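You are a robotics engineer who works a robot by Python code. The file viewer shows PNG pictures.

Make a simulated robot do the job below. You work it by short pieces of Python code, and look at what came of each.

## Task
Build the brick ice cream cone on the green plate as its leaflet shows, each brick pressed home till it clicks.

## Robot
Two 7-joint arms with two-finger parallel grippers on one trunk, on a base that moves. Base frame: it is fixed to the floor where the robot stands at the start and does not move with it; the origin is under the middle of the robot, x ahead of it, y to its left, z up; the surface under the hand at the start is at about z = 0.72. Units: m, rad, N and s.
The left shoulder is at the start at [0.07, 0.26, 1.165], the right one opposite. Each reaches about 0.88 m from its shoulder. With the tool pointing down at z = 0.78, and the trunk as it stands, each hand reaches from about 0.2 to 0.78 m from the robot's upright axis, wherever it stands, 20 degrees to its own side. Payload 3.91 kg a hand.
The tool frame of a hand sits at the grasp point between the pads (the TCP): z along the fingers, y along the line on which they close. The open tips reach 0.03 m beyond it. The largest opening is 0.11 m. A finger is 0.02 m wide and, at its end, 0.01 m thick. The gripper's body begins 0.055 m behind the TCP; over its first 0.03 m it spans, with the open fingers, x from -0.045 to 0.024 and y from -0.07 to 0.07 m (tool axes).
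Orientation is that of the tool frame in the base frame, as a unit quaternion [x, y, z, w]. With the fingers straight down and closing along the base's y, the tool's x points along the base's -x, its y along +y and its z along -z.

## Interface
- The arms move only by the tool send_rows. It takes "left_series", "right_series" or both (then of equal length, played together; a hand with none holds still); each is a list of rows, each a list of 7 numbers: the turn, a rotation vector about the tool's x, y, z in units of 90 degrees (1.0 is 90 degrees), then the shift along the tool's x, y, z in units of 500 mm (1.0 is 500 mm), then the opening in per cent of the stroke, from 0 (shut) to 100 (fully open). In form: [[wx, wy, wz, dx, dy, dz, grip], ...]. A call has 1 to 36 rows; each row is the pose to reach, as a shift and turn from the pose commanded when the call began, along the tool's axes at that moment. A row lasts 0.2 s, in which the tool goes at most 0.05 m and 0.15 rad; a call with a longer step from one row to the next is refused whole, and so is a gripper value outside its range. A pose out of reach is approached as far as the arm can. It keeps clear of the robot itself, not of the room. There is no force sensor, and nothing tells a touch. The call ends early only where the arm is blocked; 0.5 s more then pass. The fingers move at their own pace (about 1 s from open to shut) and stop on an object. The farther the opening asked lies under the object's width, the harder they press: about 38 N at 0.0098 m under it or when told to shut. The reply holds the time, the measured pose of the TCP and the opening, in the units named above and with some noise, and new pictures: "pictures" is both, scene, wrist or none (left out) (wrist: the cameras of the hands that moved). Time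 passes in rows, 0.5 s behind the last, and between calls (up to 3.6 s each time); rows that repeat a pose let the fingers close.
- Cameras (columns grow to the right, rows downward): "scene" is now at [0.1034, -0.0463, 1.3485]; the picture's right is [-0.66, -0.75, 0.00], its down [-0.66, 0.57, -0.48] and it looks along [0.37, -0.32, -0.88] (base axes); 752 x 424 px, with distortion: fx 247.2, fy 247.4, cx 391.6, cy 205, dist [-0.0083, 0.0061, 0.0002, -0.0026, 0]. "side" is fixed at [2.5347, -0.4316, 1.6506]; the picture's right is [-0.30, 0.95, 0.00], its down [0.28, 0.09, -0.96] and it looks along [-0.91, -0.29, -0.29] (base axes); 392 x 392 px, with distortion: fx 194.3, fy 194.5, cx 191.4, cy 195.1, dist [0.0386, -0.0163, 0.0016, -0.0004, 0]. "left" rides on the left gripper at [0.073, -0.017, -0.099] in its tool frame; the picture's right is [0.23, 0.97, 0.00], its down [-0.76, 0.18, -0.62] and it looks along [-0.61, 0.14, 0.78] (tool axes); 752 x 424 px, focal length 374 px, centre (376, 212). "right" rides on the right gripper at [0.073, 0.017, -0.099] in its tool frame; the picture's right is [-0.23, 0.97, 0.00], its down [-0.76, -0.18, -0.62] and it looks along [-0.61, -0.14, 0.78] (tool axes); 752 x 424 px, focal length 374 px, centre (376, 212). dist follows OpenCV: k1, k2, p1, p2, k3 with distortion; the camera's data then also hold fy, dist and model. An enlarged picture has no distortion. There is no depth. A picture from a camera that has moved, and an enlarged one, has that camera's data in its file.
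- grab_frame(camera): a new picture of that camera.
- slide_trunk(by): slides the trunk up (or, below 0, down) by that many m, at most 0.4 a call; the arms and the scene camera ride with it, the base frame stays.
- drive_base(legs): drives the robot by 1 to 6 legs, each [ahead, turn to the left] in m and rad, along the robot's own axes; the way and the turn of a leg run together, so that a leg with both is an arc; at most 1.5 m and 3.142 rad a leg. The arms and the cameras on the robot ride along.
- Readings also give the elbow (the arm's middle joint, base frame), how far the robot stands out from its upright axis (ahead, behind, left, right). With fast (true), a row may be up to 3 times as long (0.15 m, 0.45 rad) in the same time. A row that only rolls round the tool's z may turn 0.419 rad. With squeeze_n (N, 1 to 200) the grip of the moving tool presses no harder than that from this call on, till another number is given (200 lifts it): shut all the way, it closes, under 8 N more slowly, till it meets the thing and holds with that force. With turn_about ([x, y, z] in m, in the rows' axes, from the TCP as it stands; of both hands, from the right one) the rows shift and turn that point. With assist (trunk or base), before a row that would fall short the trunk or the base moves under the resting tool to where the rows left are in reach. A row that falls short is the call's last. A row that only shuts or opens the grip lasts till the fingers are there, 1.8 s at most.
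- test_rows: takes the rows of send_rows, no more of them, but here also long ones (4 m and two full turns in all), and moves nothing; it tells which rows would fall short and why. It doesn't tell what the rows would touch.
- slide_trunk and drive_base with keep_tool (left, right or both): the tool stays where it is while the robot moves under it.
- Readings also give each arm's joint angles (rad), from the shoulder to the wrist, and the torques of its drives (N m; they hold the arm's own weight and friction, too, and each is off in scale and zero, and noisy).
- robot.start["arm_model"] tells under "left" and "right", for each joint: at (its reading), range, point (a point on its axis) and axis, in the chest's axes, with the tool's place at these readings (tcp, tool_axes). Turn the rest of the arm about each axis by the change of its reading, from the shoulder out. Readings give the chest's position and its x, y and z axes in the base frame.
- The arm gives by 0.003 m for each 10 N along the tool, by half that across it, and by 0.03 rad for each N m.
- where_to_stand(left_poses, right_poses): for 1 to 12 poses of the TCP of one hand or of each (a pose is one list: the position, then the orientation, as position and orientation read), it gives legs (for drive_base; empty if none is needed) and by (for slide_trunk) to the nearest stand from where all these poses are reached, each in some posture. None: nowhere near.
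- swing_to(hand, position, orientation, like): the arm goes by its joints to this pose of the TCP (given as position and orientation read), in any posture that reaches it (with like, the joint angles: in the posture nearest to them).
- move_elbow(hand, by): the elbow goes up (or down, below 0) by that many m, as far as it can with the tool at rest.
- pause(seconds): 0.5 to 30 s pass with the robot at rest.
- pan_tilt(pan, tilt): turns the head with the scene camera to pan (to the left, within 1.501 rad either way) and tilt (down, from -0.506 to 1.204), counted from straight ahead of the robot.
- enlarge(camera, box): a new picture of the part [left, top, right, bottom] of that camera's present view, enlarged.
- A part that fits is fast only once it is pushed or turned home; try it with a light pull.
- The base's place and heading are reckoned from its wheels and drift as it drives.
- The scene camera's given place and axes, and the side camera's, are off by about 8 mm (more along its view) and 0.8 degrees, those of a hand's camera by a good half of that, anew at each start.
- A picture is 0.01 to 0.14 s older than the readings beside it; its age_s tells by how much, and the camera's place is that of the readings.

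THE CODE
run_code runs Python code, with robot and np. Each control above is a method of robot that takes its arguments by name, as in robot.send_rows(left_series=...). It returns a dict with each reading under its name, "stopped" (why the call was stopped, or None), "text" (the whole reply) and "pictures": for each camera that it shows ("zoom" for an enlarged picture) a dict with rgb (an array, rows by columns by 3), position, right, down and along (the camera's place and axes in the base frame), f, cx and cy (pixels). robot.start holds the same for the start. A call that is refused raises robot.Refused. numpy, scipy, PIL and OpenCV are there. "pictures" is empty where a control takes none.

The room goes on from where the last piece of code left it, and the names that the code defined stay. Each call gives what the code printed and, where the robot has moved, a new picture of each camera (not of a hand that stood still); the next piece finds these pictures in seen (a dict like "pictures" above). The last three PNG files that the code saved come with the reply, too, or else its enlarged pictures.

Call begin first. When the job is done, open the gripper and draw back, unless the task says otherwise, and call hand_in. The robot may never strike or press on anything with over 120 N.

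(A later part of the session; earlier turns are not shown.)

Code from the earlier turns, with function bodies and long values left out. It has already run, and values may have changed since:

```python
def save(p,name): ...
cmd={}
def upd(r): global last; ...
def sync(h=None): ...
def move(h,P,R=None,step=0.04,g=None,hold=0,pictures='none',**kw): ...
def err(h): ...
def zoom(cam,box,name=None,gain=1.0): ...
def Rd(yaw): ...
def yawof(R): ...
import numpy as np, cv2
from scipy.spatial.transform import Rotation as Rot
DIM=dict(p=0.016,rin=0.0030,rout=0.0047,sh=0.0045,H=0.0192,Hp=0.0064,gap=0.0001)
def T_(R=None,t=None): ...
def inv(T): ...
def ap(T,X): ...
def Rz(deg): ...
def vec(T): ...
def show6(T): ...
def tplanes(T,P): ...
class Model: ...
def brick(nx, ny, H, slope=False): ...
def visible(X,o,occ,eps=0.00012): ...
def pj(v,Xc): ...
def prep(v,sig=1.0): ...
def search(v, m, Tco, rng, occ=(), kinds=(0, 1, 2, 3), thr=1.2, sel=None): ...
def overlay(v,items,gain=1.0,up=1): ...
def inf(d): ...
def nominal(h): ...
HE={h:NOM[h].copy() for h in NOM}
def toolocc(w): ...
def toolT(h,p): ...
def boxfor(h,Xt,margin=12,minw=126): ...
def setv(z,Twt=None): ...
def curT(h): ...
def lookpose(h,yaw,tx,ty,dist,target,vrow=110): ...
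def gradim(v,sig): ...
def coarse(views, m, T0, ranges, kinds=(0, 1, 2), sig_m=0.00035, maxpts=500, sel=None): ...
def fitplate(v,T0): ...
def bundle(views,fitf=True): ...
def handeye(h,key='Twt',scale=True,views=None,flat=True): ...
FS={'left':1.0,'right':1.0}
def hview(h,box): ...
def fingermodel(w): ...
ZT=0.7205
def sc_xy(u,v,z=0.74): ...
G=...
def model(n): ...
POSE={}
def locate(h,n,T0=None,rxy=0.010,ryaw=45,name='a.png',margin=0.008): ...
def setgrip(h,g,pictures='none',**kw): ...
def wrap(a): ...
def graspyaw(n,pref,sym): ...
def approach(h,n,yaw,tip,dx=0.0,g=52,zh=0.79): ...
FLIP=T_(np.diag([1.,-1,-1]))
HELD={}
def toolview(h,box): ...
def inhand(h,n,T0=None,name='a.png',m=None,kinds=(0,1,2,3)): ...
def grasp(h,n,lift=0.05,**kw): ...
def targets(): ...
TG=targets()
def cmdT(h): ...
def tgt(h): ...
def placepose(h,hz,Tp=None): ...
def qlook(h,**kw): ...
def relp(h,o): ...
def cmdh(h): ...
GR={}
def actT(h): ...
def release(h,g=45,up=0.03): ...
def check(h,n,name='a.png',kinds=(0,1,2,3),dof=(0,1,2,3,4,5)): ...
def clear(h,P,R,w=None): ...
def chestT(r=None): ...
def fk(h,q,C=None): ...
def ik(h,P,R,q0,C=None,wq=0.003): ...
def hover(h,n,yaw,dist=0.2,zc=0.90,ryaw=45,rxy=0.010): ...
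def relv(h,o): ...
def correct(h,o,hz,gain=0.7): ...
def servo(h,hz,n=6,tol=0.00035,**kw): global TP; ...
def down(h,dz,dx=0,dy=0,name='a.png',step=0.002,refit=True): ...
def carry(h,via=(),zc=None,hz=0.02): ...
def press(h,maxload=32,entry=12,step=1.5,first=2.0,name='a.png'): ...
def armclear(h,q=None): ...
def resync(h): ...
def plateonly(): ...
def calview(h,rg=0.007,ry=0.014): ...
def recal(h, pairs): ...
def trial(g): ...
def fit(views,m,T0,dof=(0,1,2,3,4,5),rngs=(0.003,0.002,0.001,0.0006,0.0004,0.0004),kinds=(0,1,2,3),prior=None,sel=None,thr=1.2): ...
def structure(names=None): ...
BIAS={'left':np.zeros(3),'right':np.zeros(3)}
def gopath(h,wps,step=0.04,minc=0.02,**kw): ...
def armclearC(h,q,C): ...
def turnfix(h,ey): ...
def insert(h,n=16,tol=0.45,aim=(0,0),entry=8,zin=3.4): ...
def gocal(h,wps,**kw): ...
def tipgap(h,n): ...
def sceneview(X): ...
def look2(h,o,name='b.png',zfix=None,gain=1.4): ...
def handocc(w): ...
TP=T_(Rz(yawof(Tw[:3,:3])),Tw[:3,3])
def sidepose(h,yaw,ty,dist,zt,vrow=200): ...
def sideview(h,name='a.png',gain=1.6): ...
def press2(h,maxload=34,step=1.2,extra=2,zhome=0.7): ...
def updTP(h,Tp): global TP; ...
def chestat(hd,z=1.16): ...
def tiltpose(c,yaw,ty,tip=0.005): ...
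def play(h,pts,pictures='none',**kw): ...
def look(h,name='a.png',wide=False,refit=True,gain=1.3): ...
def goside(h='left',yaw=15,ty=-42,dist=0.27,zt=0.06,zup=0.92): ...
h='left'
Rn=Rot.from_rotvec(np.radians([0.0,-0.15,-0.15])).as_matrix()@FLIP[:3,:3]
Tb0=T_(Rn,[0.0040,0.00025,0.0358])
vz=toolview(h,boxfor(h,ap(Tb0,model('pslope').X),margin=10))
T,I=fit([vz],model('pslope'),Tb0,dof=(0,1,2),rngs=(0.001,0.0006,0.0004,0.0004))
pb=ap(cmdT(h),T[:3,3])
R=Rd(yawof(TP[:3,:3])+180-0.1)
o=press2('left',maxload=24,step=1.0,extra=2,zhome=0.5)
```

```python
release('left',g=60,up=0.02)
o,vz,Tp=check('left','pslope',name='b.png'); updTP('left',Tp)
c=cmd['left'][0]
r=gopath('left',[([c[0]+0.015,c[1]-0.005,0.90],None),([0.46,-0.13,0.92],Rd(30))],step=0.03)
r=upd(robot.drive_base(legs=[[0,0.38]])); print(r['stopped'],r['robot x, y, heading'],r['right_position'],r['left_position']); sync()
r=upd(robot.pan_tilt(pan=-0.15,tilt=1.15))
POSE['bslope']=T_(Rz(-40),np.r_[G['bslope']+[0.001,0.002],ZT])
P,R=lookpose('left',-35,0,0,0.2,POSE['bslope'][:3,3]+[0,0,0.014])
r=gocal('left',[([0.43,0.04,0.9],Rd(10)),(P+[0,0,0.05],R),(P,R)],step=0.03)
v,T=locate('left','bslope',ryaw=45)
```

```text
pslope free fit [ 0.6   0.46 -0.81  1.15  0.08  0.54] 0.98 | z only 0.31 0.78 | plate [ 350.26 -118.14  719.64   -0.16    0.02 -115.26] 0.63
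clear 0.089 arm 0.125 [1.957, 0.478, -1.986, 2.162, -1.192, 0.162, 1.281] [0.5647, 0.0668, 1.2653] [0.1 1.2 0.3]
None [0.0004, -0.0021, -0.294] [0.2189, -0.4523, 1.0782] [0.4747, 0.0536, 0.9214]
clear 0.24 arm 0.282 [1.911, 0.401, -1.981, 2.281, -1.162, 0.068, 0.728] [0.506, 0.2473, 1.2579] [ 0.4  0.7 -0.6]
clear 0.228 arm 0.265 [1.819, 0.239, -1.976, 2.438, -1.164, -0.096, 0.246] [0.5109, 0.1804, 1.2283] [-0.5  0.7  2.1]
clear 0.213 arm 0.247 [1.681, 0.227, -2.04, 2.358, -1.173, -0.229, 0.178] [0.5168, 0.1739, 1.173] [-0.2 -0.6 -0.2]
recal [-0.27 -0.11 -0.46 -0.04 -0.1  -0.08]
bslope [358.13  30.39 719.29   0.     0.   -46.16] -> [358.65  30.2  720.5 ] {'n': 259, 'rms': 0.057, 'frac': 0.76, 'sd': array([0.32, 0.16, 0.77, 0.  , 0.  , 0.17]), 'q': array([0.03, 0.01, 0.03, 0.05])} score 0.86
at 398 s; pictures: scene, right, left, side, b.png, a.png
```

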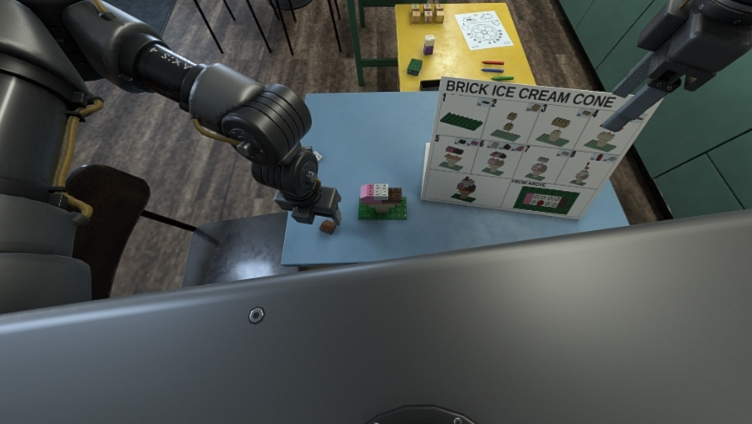

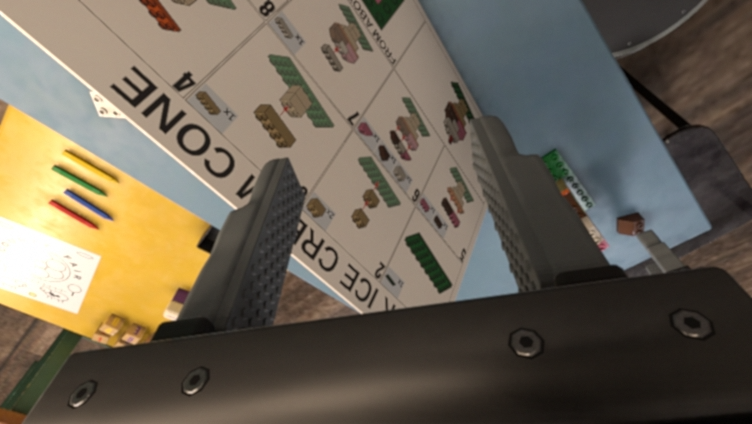

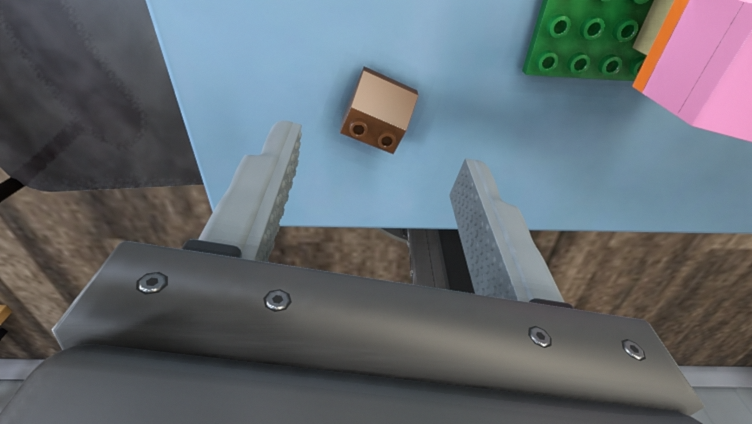

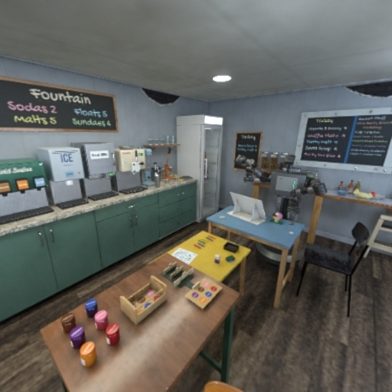

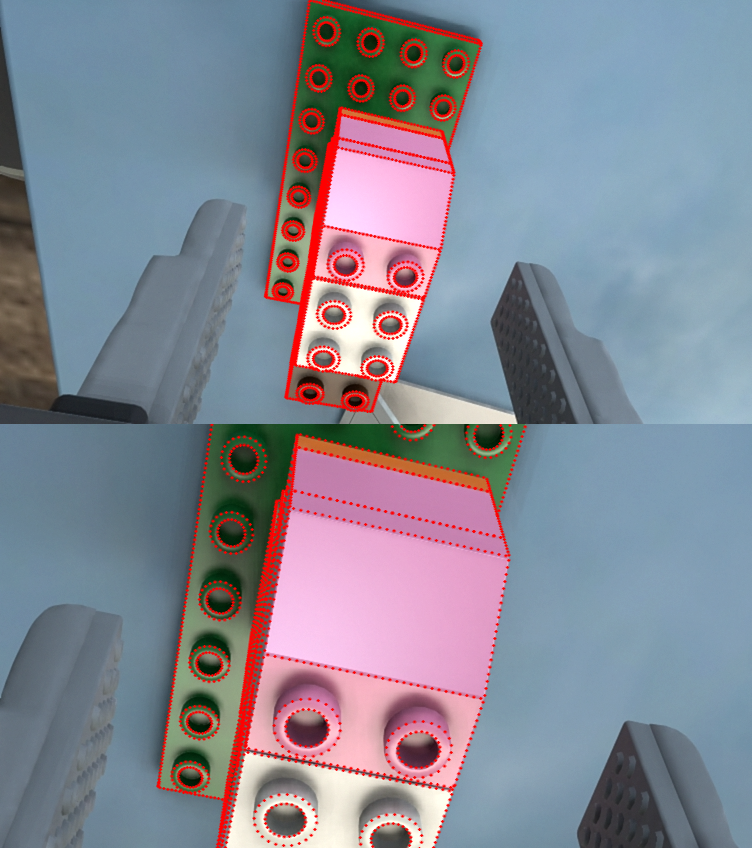

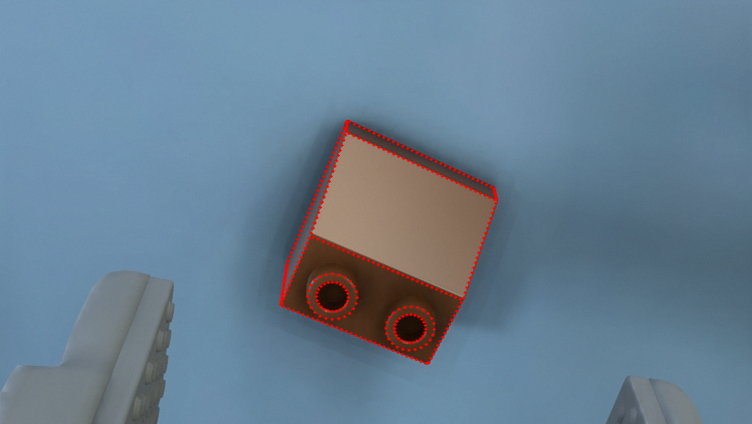

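```python
yaw=graspyaw('bslope',-40,360)
r=approach('left','bslope',yaw,0.004,dx=0.004,g=48)
v=grasp('left','bslope')
T0=HELD['left'][1].copy(); T0[:3,:3]=Rn
T,I=fit([v],model('bslope'),T0,dof=(0,1,2),rngs=(0.001,0.0006,0.0004,0.0004)); HELD['left']=('bslope',T); print('square fit',T[:3,3]*1000,I['frac'],I['rms'])
P,R=placepose('left',0.032); P=P+TP[:3,0]*0.003; print(P,yawof(R),clear('left',P-[0,0,0.032],R))
c=cmd['left'][0]
r=gopath('left',[([c[0],c[1],0.90],None),([0.35,-0.04,0.905],Rd(-85)),([0.345,-0.10,0.905],R),(P+[0,0,0.015],R)],step=0.03)
r=move('left',P,R,step=0.01,hold=2)
BIAS['left']=np.array([0.0025,0,0])
o=servo('left',0.026,n=1,wide=True,tol=0.001)
```

```text
bslope [358.07  30.99 718.77   0.     0.   -45.86] -> [358.8   30.55 720.5 ] {'n': 234, 'rms': 0.061, 'frac': 0.78, 'sd': array([0.31, 0.09, 0.63, 0.  , 0.  , 0.17]), 'q': array([0.01, 0.  , 0.04, 0.05])} score 0.9
bslope [358.08  30.5  719.77   0.     0.   -46.13] -> [358.48  30.27 720.5 ] {'n': 227, 'rms': 0.055, 'frac': 0.72, 'sd': array([0.31, 0.09, 0.48, 0.  , 0.  , 0.17]), 'q': array([0.  , 0.03, 0.04, 0.06])} score 0.9
brick in tool [ 3.54  0.55 34.73 -0.    0.   -0.  ] err (array([-0.5099, -0.125 ,  0.1   ]), array([ 0.211 , -0.0892, -0.1481]))
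width 0.0307
in hand [ 3.94  0.43 33.95 -0.97 -0.03 -1.  ] {'n': 215, 'rms': 0.057, 'frac': 0.76, 'sd': array([0.29, 0.17, 0.49, 0.6 , 0.58, 0.47]), 'q': array([-0.01,  0.02,  0.04,  0.03])} w 0.0307
square fit [ 4.0312  0.1529 33.7916] 0.7 0.055
[ 0.3372 -0.1462  0.875 ] -115.40835044737535 0.07632284504989498
clear 0.092 arm 0.131 [1.847, -0.157, -1.857, 1.957, -1.162, 0.126, -1.189] [0.4569, 0.0368, 1.2438] [1.1 0.  1.6]
servo [ 1.6  -0.34 31.4 ] [ 0.03 -0.19 -0.26] pl [ 350.62 -117.24  720.4    -0.07    0.14 -115.05] 0.71 0.85
servo [ 0.34 -0.91 26.62] [-0.01 -0.2  -0.22] pl [ 351.39 -117.26  719.81   -0.07    0.12 -114.81] 0.72 0.86
at 410 s; pictures: scene, left, side, b.png, a.png
```

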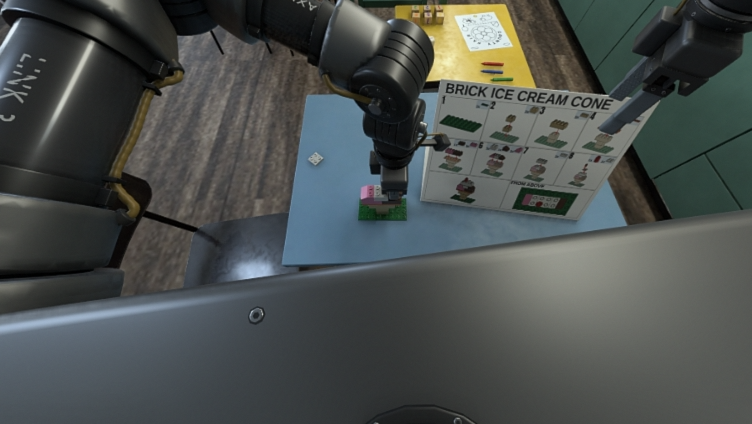

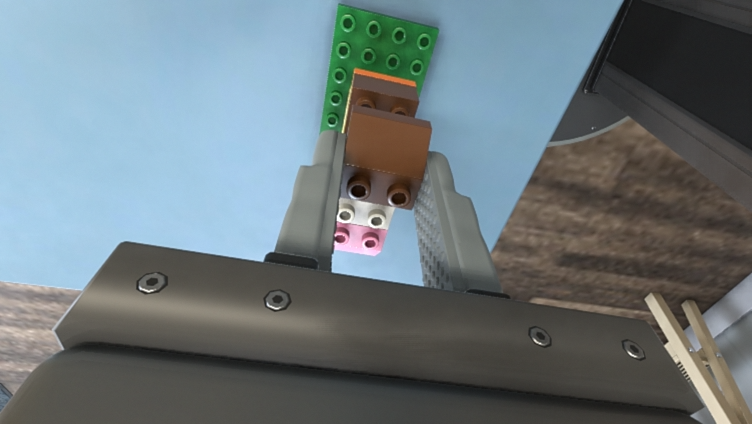

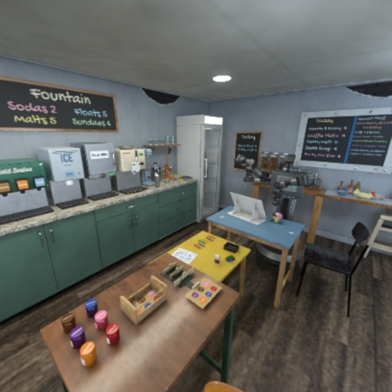

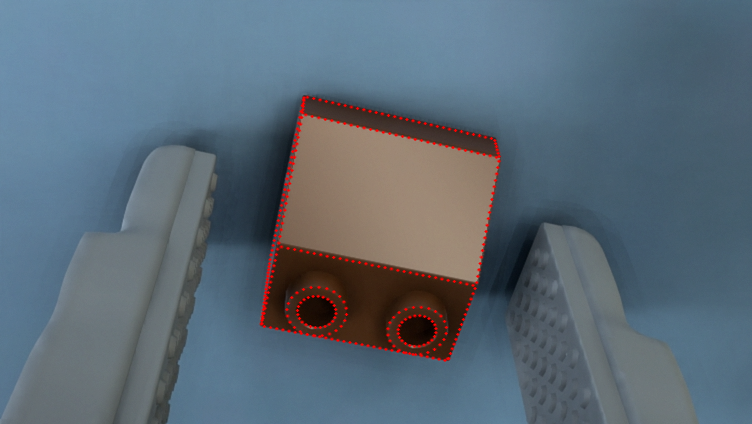

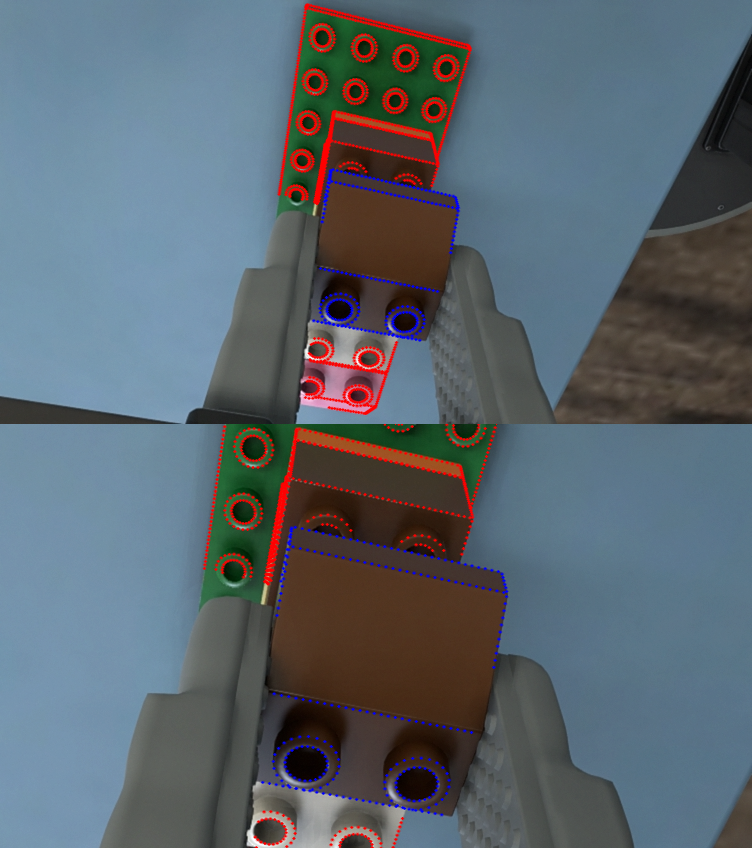

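```python
o=servo('left',0.0068,n=1,tol=0.0008)
BIAS['left']=np.zeros(3)
o=down('left',0)
o=down('left',1.0,dx=-(o['e'][0]-0.6),dy=-0.6*o['e'][1])
o,ok=insert('left',zin=3.3)
```

```text
servo [ 0.36 -0.89 26.64] [-0.08 -0.23 -0.18] pl [ 351.41 -117.24  719.79   -0.05    0.1  -114.84] 0.7 0.87
servo [ 0.14 -0.39  6.09] [ 0.19 -0.14 -0.29] pl [ 351.33 -117.58  720.82   -0.19    0.16 -114.78] 0.76 0.84
h 6.1 rel [ 2.54 -0.46  6.28] [ 0.28 -0.03 -0.39] slip [-0.03  0.02  0.13] err [-1.  -0.4 -0.6] pl [ 351.38 -117.65   -0.18    0.17 -114.74] 0.75 0.88
h 5.1 rel [ 0.44 -0.09  4.75] [ 0.13  0.14 -0.36] slip [-0.09  0.05  0.26] err [-0.3  0.4 -0.6] pl [ 351.22 -117.76   -0.2     0.12 -114.75] 0.74 0.88
h 5.1 rel [ 0.55 -0.13  4.88] [-0.02  0.19 -0.27] slip [-0.12  0.03  0.31] err [-0.3  0.4 -0.5] pl [ 351.35 -117.66   -0.17    0.08 -114.77] 0.74 0.85
h 4.5 rel [-0.14  0.04  4.74] [-0.17  0.27 -0.13] slip [-0.14  0.    0.39] err [-1.2  0.9  0.5] pl [ 351.06 -117.88   -0.18    0.07 -114.8 ] 0.75 0.88
h 3.5 rel [0.03 0.36 4.26] [-0.12  0.32 -0.14] slip [-0.17 -0.06  0.42] err [-1.   0.5  1.2] pl [ 350.73 -117.53   -0.23    0.13 -114.77] 0.75 0.83
h 2.5 rel [ 0.05 -0.05  3.7 ] [-0.3   0.25 -0.02] slip [-0.17 -0.05  0.38] err [-0.3  1.2  0.3] pl [ 351.21 -117.68   -0.16    0.08 -114.82] 0.73 0.88
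h 1.5 rel [ 0.03 -0.08  3.55] [-0.35  0.08  0.08] slip [-0.2  -0.14  0.29] err [-0.2  1.5  1.3] pl [ 351.08 -116.     -0.1     0.17 -114.84] 0.73 0.88
h 0.5 rel [ 0.13 -0.1   3.38] [-0.45 -0.21  0.18] slip [-0.18 -0.12  0.22] err [-0.4  1.1  1.8] pl [ 351.11 -116.02    0.14    0.29 -114.87] 0.73 0.88
aligned but not entering
at 418 s; pictures: scene, left, side, a.png
```

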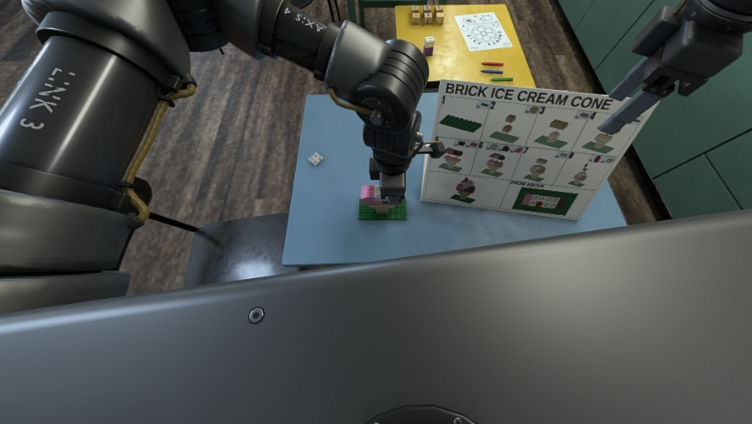

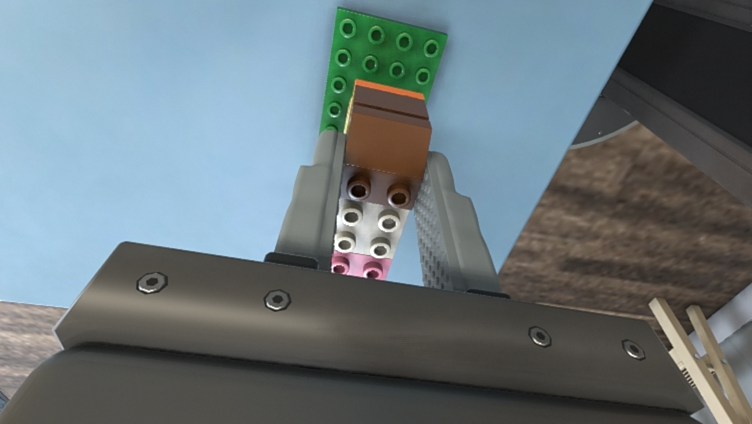

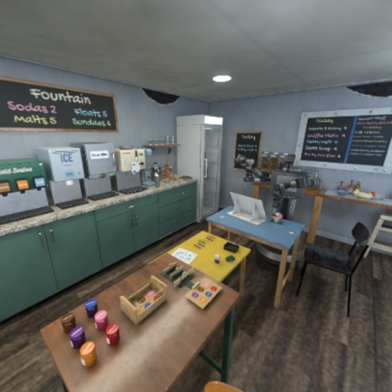

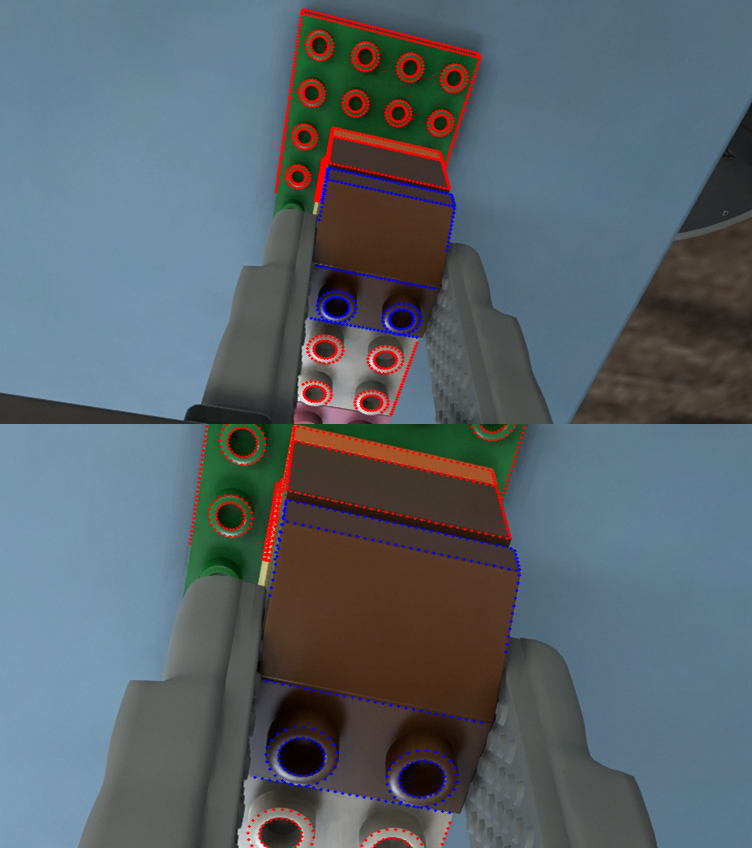

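```python
o=press2('left',maxload=25,step=1.0,extra=2,zhome=0.7)
z=zoom('scene',[320,165,445,235],'c.png',1.5)
```

```text
h -0.5 rel [ 0.16 -0.1   3.23] [-0.44 -0.32  0.2 ] slip [-0.19 -0.14  0.21] err [-1.  0.  3.] pl [ 350.46 -116.88    0.18    0.42 -114.85] 0.74 0.89
h -1.5 rel [ 0.26 -0.12  3.13] [-0.54 -0.51  0.25] slip [-0.2  -0.19  0.21] err [-1.2 -0.4  3.8] pl [ 350.49 -116.93    0.4     0.5  -114.86] 0.72 0.87
h -2.5 rel [ 0.36 -0.11  2.98] [-0.58 -0.5   0.31] slip [-0.22 -0.21  0.24] err [-1.3 -0.4  4.5] pl [ 350.44 -116.8     0.42    0.51 -114.87] 0.7 0.88
h -3.5 rel [ 0.38 -0.1   1.4 ] [-0.64 -0.48  0.33] slip [-0.25 -0.27  0.25] err [-0.2 -0.8  3.9] pl [ 351.53 -117.15    0.42    0.51 -114.86] 0.71 0.88
h -4.5 rel [ 0.38 -0.1   1.08] [-0.76  0.41  0.19] slip [-0.18  0.35  1.16] err [-1.1  0.5  4.6] pl [ 350.76 -115.96    0.48    0.47 -114.88] 0.71 0.88
h -5.5 rel [ 0.41 -0.06  1.25] [-0.73  0.69  0.17] slip [-0.15  0.5   1.42] err [-1.2  0.5  5.6] pl [ 350.66 -115.99    0.47    0.43 -114.88] 0.71 0.86
h -6.5 rel [ 0.4  -0.05  1.24] [-0.68  0.79  0.12] slip [-0.13  0.56  1.51] err [-1.2  0.5  6.6] pl [ 350.63 -116.04    0.44    0.43 -114.88] 0.7 0.83
load limit 26
at 423 s; pictures: scene, left, side, a.png, c.png
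```

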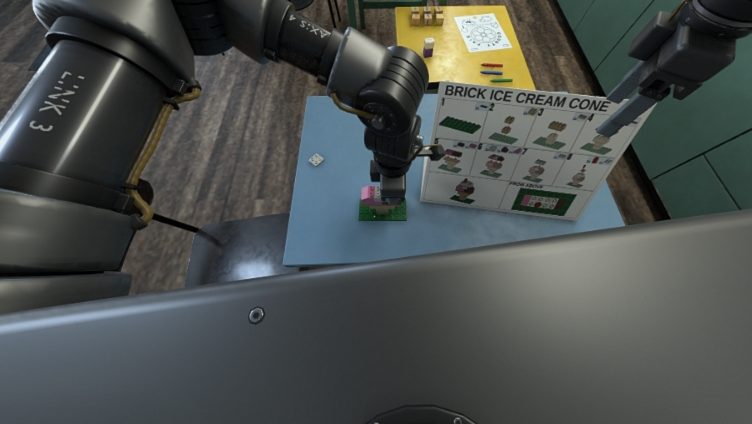

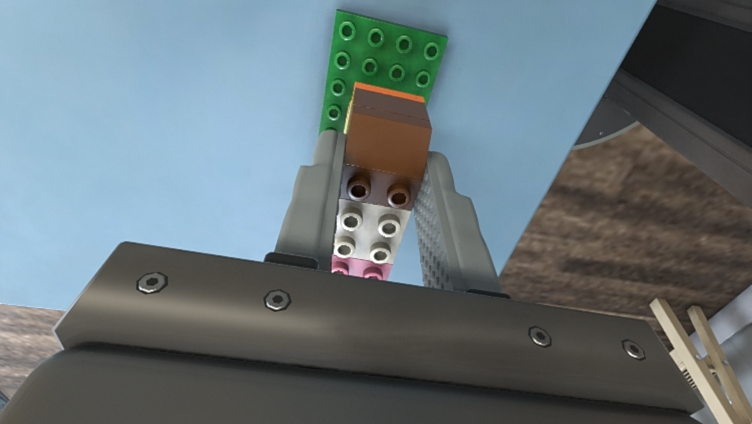

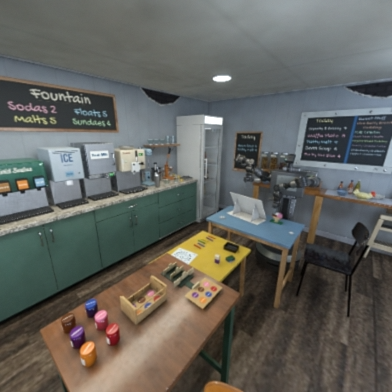

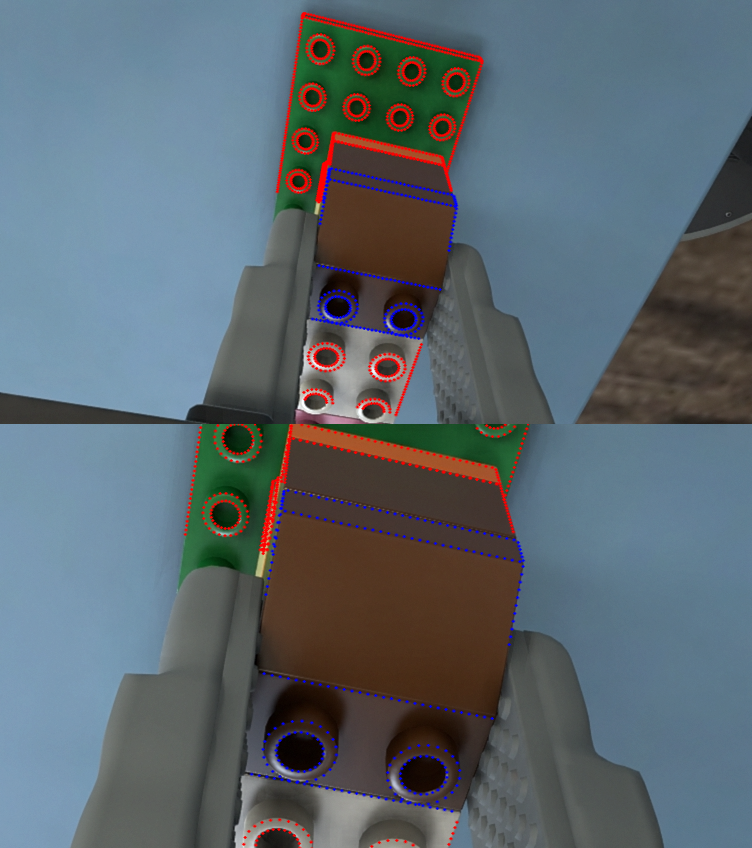

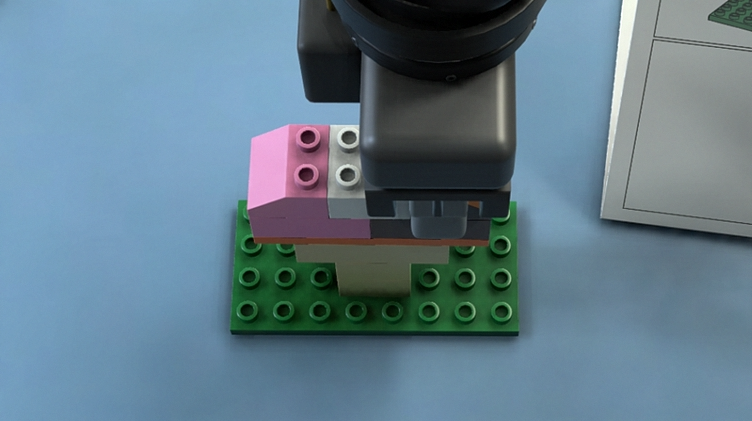

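```python
release('left',g=70,up=0.025)
o,vz,Tp=check('left','bslope',name='b.png'); updTP('left',Tp)
c=cmd['left'][0]
P,R=sidepose('left',-5,-42,0.27,0.085); print(P,clear('left',P,R))
r=gopath('left',[([c[0],c[1],0.91],None),([0.37,-0.06,0.92],Rd(-70)),([0.46,-0.08,0.92],Rd(-10)),(P+[0,0,0.04],R),(P,R)],step=0.03)
v=sideview('left',gain=1.5)
z=zoom('left',[350,190,476,261],'c.png',1.8)
```

```text
bslope free fit [ 0.94  0.61  3.18  0.37  1.82 -0.19] 0.69 | z only 0.38 0.63 | plate [ 351.63 -117.94  721.09    0.49    0.45 -115.03] 0.69
[ 0.4859 -0.1128  0.8355] 0.11628076059282776
clear 0.083 arm 0.148 [1.62, -0.187, -2.398, 0.887, -1.14, 1.253, -0.328] [0.4697, 0.0339, 1.1561] [ 0.  -0.1 -0.2]
at 431 s; pictures: scene, left, side, b.png, a.png, c.png
```

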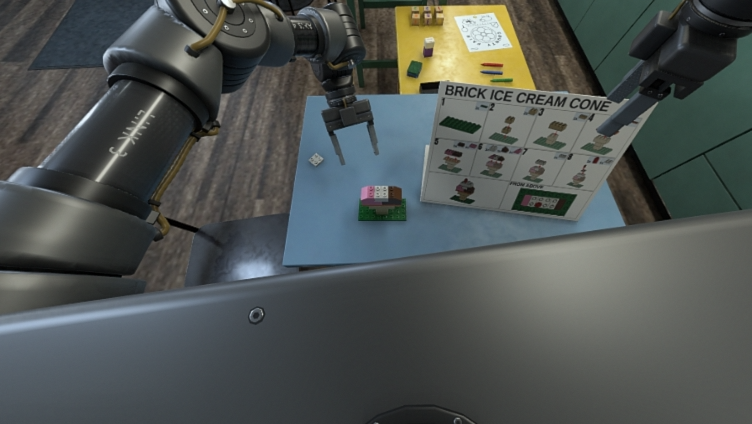

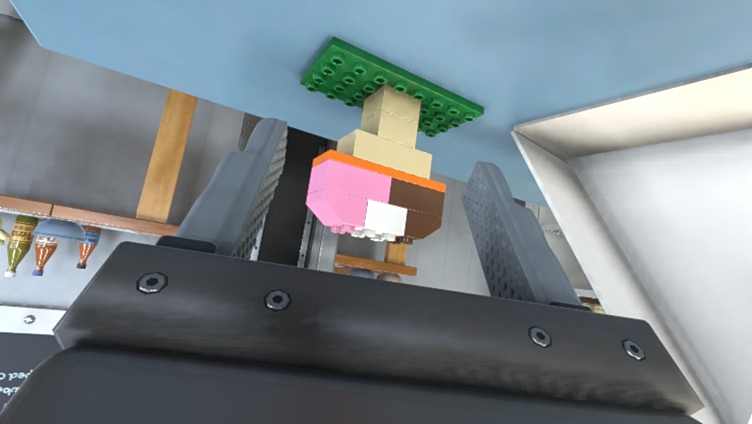

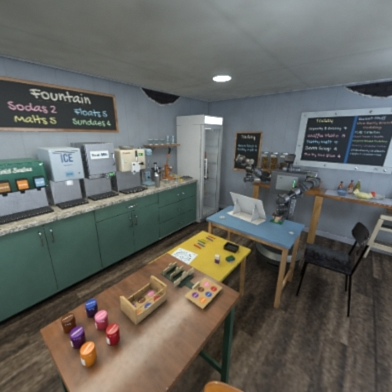

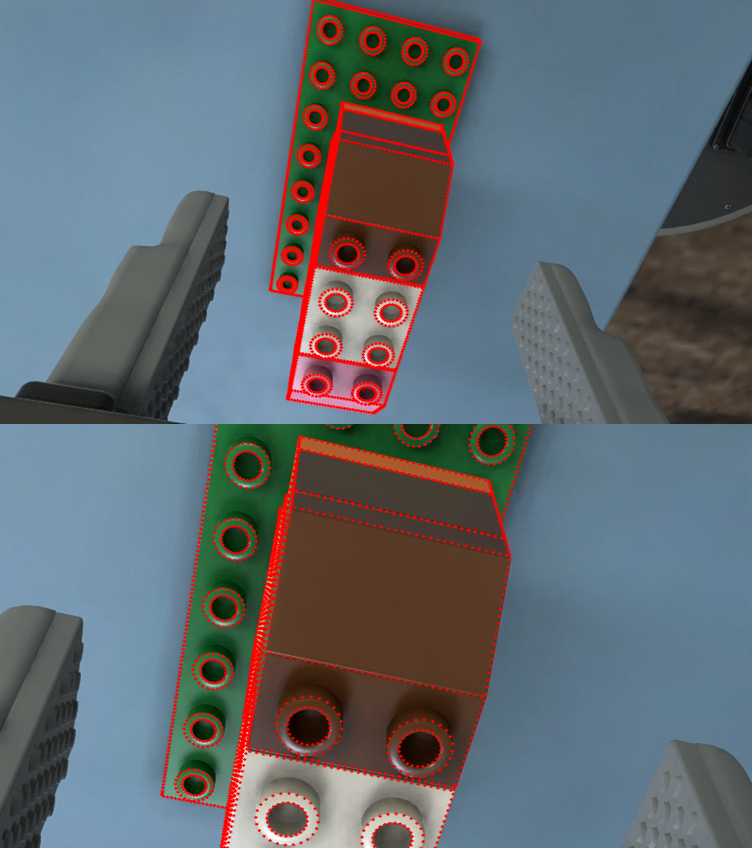

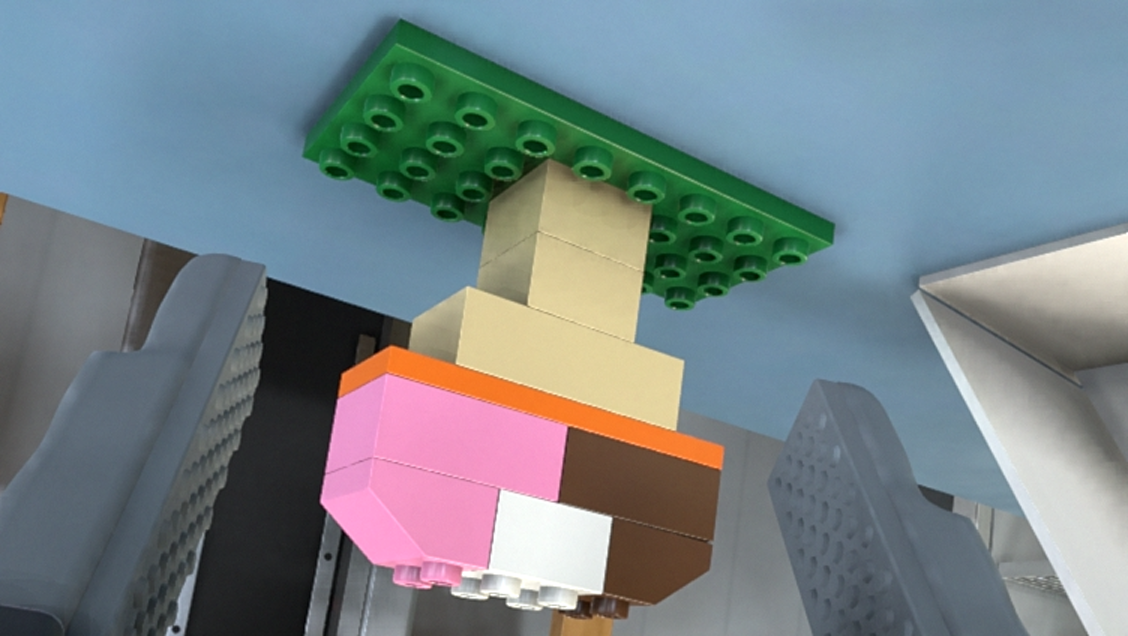

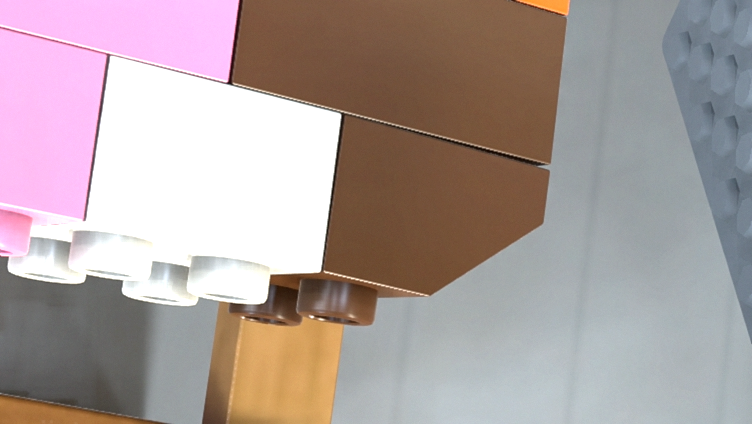

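```python
R=Rd(yawof(TP[:3,:3])); zc=TG['bslope'][2,3]+0.0192-(6.4/16.1)*0.0124
Pc=ap(TP,[0.048,0,zc+0.0297]); print(Pc,clear('left',Pc,R,0.0))
c=cmd['left'][0]
r=gopath('left',[(c+[0,0,0.05],None),([0.46,-0.08,0.92],Rd(-10)),([0.38,-0.09,0.92],Rd(-80))],step=0.03)
setgrip('left',0,squeeze_n=15)
r=gopath('left',[(Pc+[0,0,0.05],R),(Pc+[0,0,0.012],R)],step=0.02)
o=look('left',wide=True); print('tool in plate',show6(inv(o['Ttp'])@FLIP), 'contact z',(zc+0.0297)*1000)
def seam(h,o,pts,name,gain=2.2):
    v=toolview(h,boxfor(h,ap(o['Ttp'],pts),margin=3)); im=np.clip(v['rgb']*gain,0,255).astype(np.uint8)
    if name: save(im,name)
    return im
zb=TG['bslope'][2,3]; SP=np.array([[0.048,-0.016,zb],[0.048,0.016,zb]])
im0=seam('left',o,SP,'b.png')
```

```text
[ 0.3313 -0.1614  0.8547] 0.07274863884734156
clear 0.109 arm 0.172 [1.943, 0.026, -1.899, 2.082, -1.121, 0.173, -0.639] [0.4787, 0.1052, 1.2799] [ 1.3  1.5 -1.5]
clear 0.077 arm 0.11 [1.859, -0.232, -1.962, 1.901, -1.051, 0.119, -1.173] [0.4429, 0.0155, 1.2423] [0.7 0.7 1.6]
plate [ 351.15 -117.15  721.5     0.29    0.21 -114.92] 889 0.69 0.064
tool in plate [ 46.79   0.93 147.05   0.02  -0.3   -0.11] contact z 133.57080745341617
at 442 s; pictures: scene, left, side, a.png, b.png
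```

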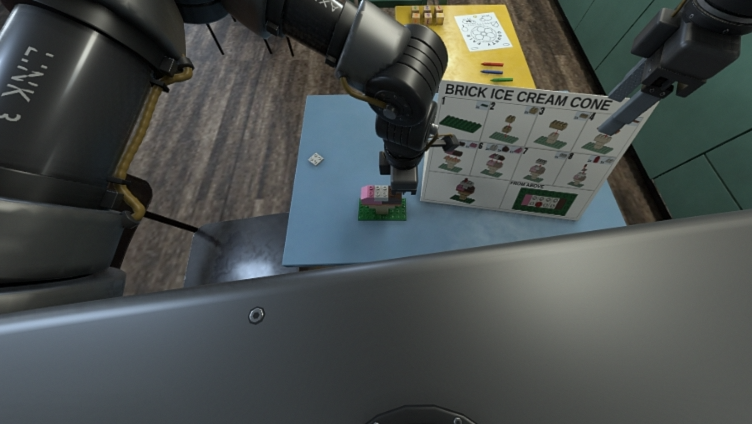

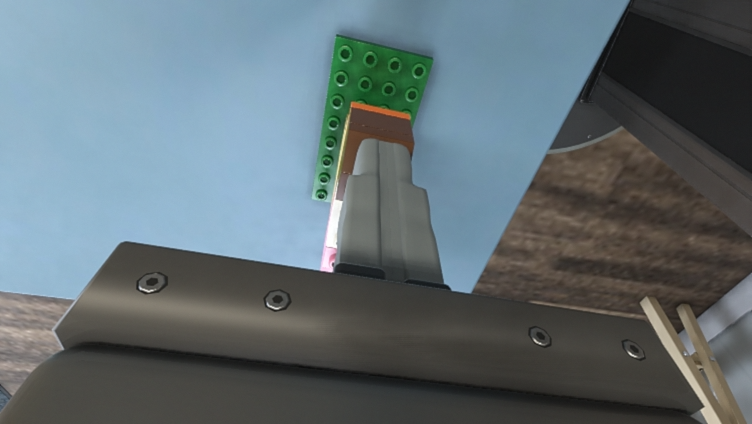

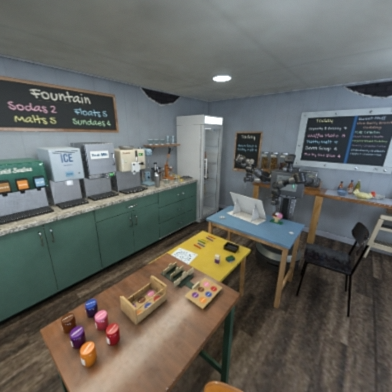

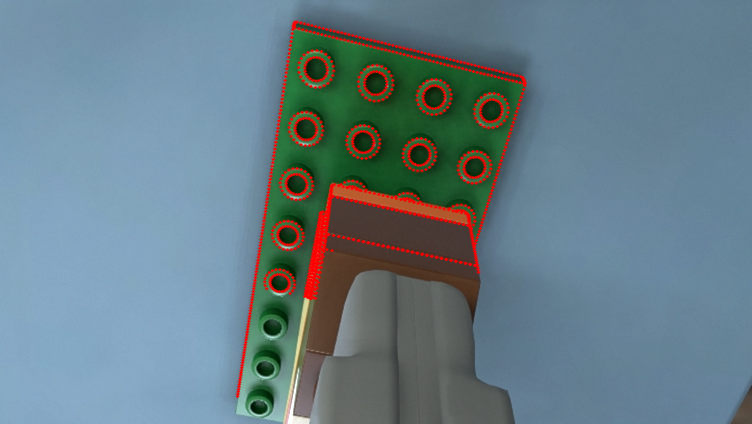

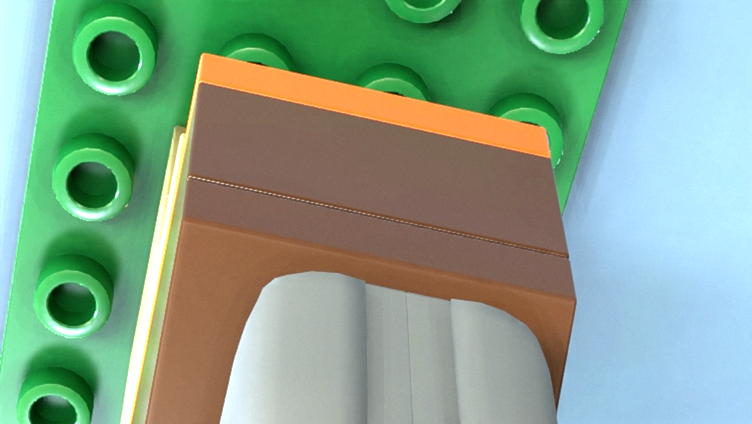

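```python
def tipstep(h,dz,dx=0,dy=0):
    move(h,cmd[h][0]+TP[:3,:3]@np.array([dx,dy,-dz])/1000,step=0.003,hold=2)
    o=qlook(h); t=show6(inv(o['Ttp'])@FLIP); cz=(cmd[h][0][2]-TP[2,3])*1000
    print('cmd z %.1f'%cz,'tool',t,'err',err(h)[0].round(1),o['frac']); return o,t,cz
o,t,cz=tipstep('left',9.5,dx=1.0,dy=-0.8)
ims=[]
for i in range(7):
    o,t,cz=tipstep('left',1.0)
    ims.append(seam('left',o,SP,None)[140:320,150:620])
    if err('left')[0][2]>3.3: break
save(np.vstack([np.hstack((ims+[0*ims[0]])[i:i+2]) for i in range(0,len(ims),2)]),'a.png')
```

```text
cmd z 136.1 tool [ 49.29   0.2  137.4    0.04  -0.28  -0.13] err [0.3 0.6 0.8] 0.72
cmd z 135.1 tool [ 49.39   0.33 136.26   0.04  -0.29  -0.08] err [ 0.1 -1.4  0.5] 0.72
cmd z 134.1 tool [ 48.67  -0.49 135.07   0.03  -0.28  -0.1 ] err [-0.9  1.7  0.5] 0.72
cmd z 133.1 tool [ 49.16  -0.15 133.9    0.04  -0.28  -0.09] err [-1.2 -0.7 -0.9] 0.72
cmd z 132.1 tool [ 48.93  -0.13 133.49   0.06  -0.28  -0.22] err [-1.  -0.3 -0.3] 0.74
cmd z 131.1 tool [ 48.98  -0.08 133.28   0.05  -0.29  -0.06] err [-1.  -0.5  0.6] 0.72
cmd z 130.1 tool [ 49.41  -0.1  133.32   0.11  -0.26  -0.2 ] err [-0.1  0.   2.2] 0.74
cmd z 129.1 tool [ 49.76  -0.12 132.45   0.11  -0.3   -0.16] err [ 0.  -0.5  2.7] 0.73
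at 448 s; pictures: scene, left, side, a.png
```

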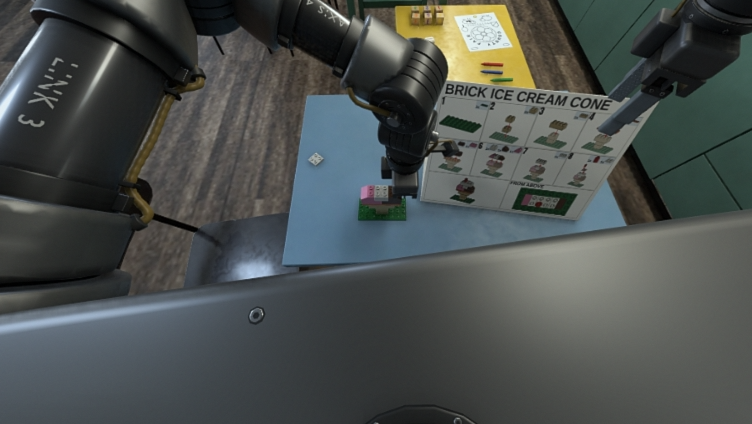

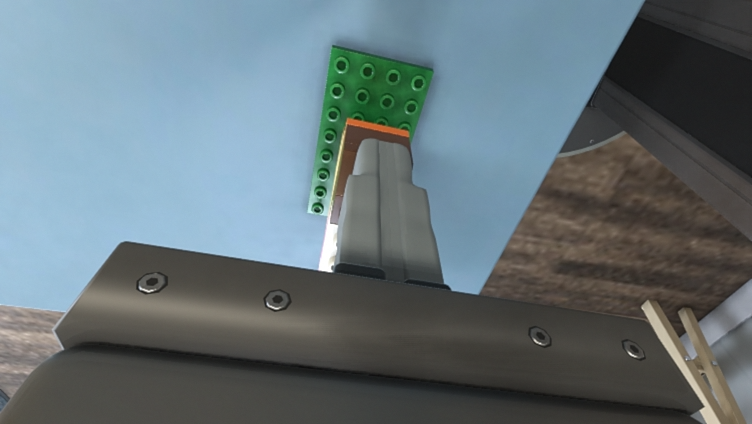

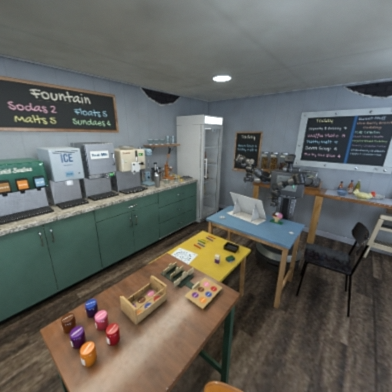

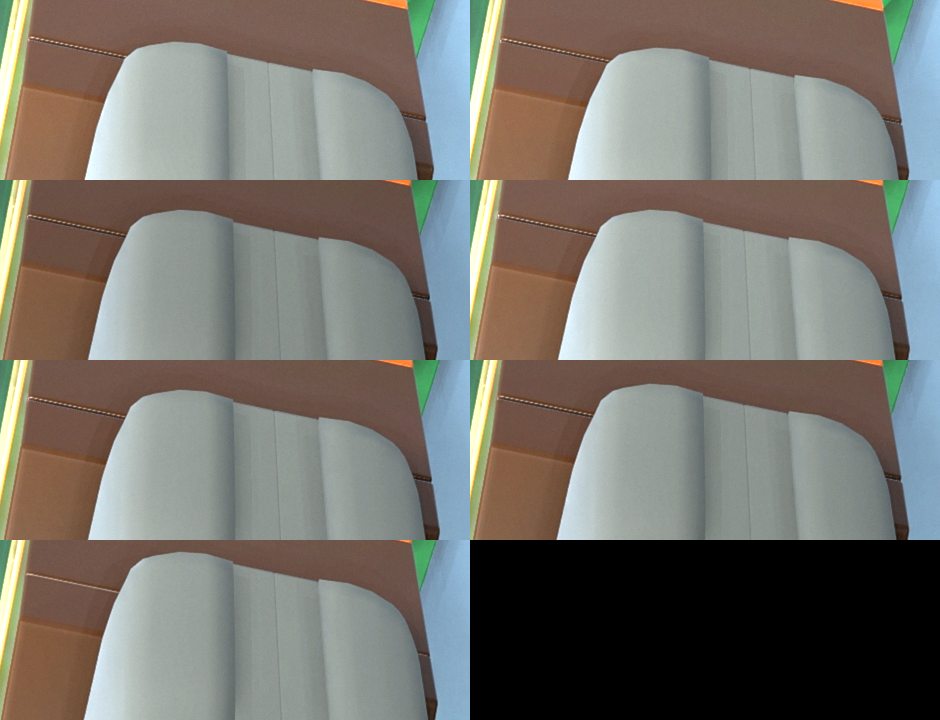

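```python
o,t,cz=tipstep('left',0.6)
move('left',cmd['left'][0]+[0,0,0.012],step=0.003); move('left',cmd['left'][0]+[0,0,0.04],step=0.02)
setgrip('left',70,squeeze_n=200)
c=cmd['left'][0]
P,R=sidepose('left',-5,-42,0.25,0.08)
r=gopath('left',[([c[0],c[1],0.91],None),([0.37,-0.06,0.92],Rd(-70)),([0.46,-0.08,0.92],Rd(-10)),(P+[0,0,0.04],R),(P,R)],step=0.03)
def mosaic(h,name='a.png',gain=1.5,flip=True,zr=None):
    ms=structure(); X=ap(inv(cmdT(h))@TP,ms.X if zr is None else ms.X[(ms.X[:,2]>=zr[0])&(ms.X[:,2]<=zr[1])&(np.abs(ms.X[:,0])<0.05)])
    uv=pj(dict(f=374.1*FS[h],cx=376,cy=212),ap(inv(HE[h]),X)); lo=np.maximum(uv.min(0)-4,0).astype(int); hi=np.minimum(uv.max(0)+4,[752,424]).astype(int)
    W,H=(hi-lo)*6; out=np.zeros((H,W,3),np.uint8)
    for y in range(lo[1],hi[1],68):
        for x in range(lo[0],hi[0],122):
            x0=min(x,752-126);y0=min(y,424-71)
            z=zoom(h,[x0,y0,x0+126,y0+71]); s=z['f']/374.1
            M=np.array([[6/s,0,(376-z['cx']/s-lo[0])*6],[0,6/s,(212-z['cy']/s-lo[1])*6]])
            im=z['rgb'].astype(np.float32)*gain
            w=cv2.warpAffine(im,M,(int(W),int(H)),flags=cv2.INTER_CUBIC); m=cv2.warpAffine(np.ones(im.shape[:2],np.float32),M,(int(W),int(H)))>0.999
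            m=cv2.erode(m.astype(np.uint8),np.ones((3,3)))>0
            out[m]=np.clip(w,0,255)[m]
    if flip: out=out[::-1,::-1]
    save(np.ascontiguousarray(out),name); return out
im=mosaic('left',gain=1.3)
```

```text
cmd z 128.5 tool [ 50.21  -0.13 131.71   0.1   -0.03  -0.12] err [-0.1 -0.4  3.2] 0.67
clear 0.074 arm 0.139 [1.599, -0.145, -2.258, 0.967, -1.21, 1.114, -0.304] [0.4776, 0.0462, 1.1453] [-0.7 -0.1  1.1]
at 458 s; pictures: scene, left, side, a.png
```

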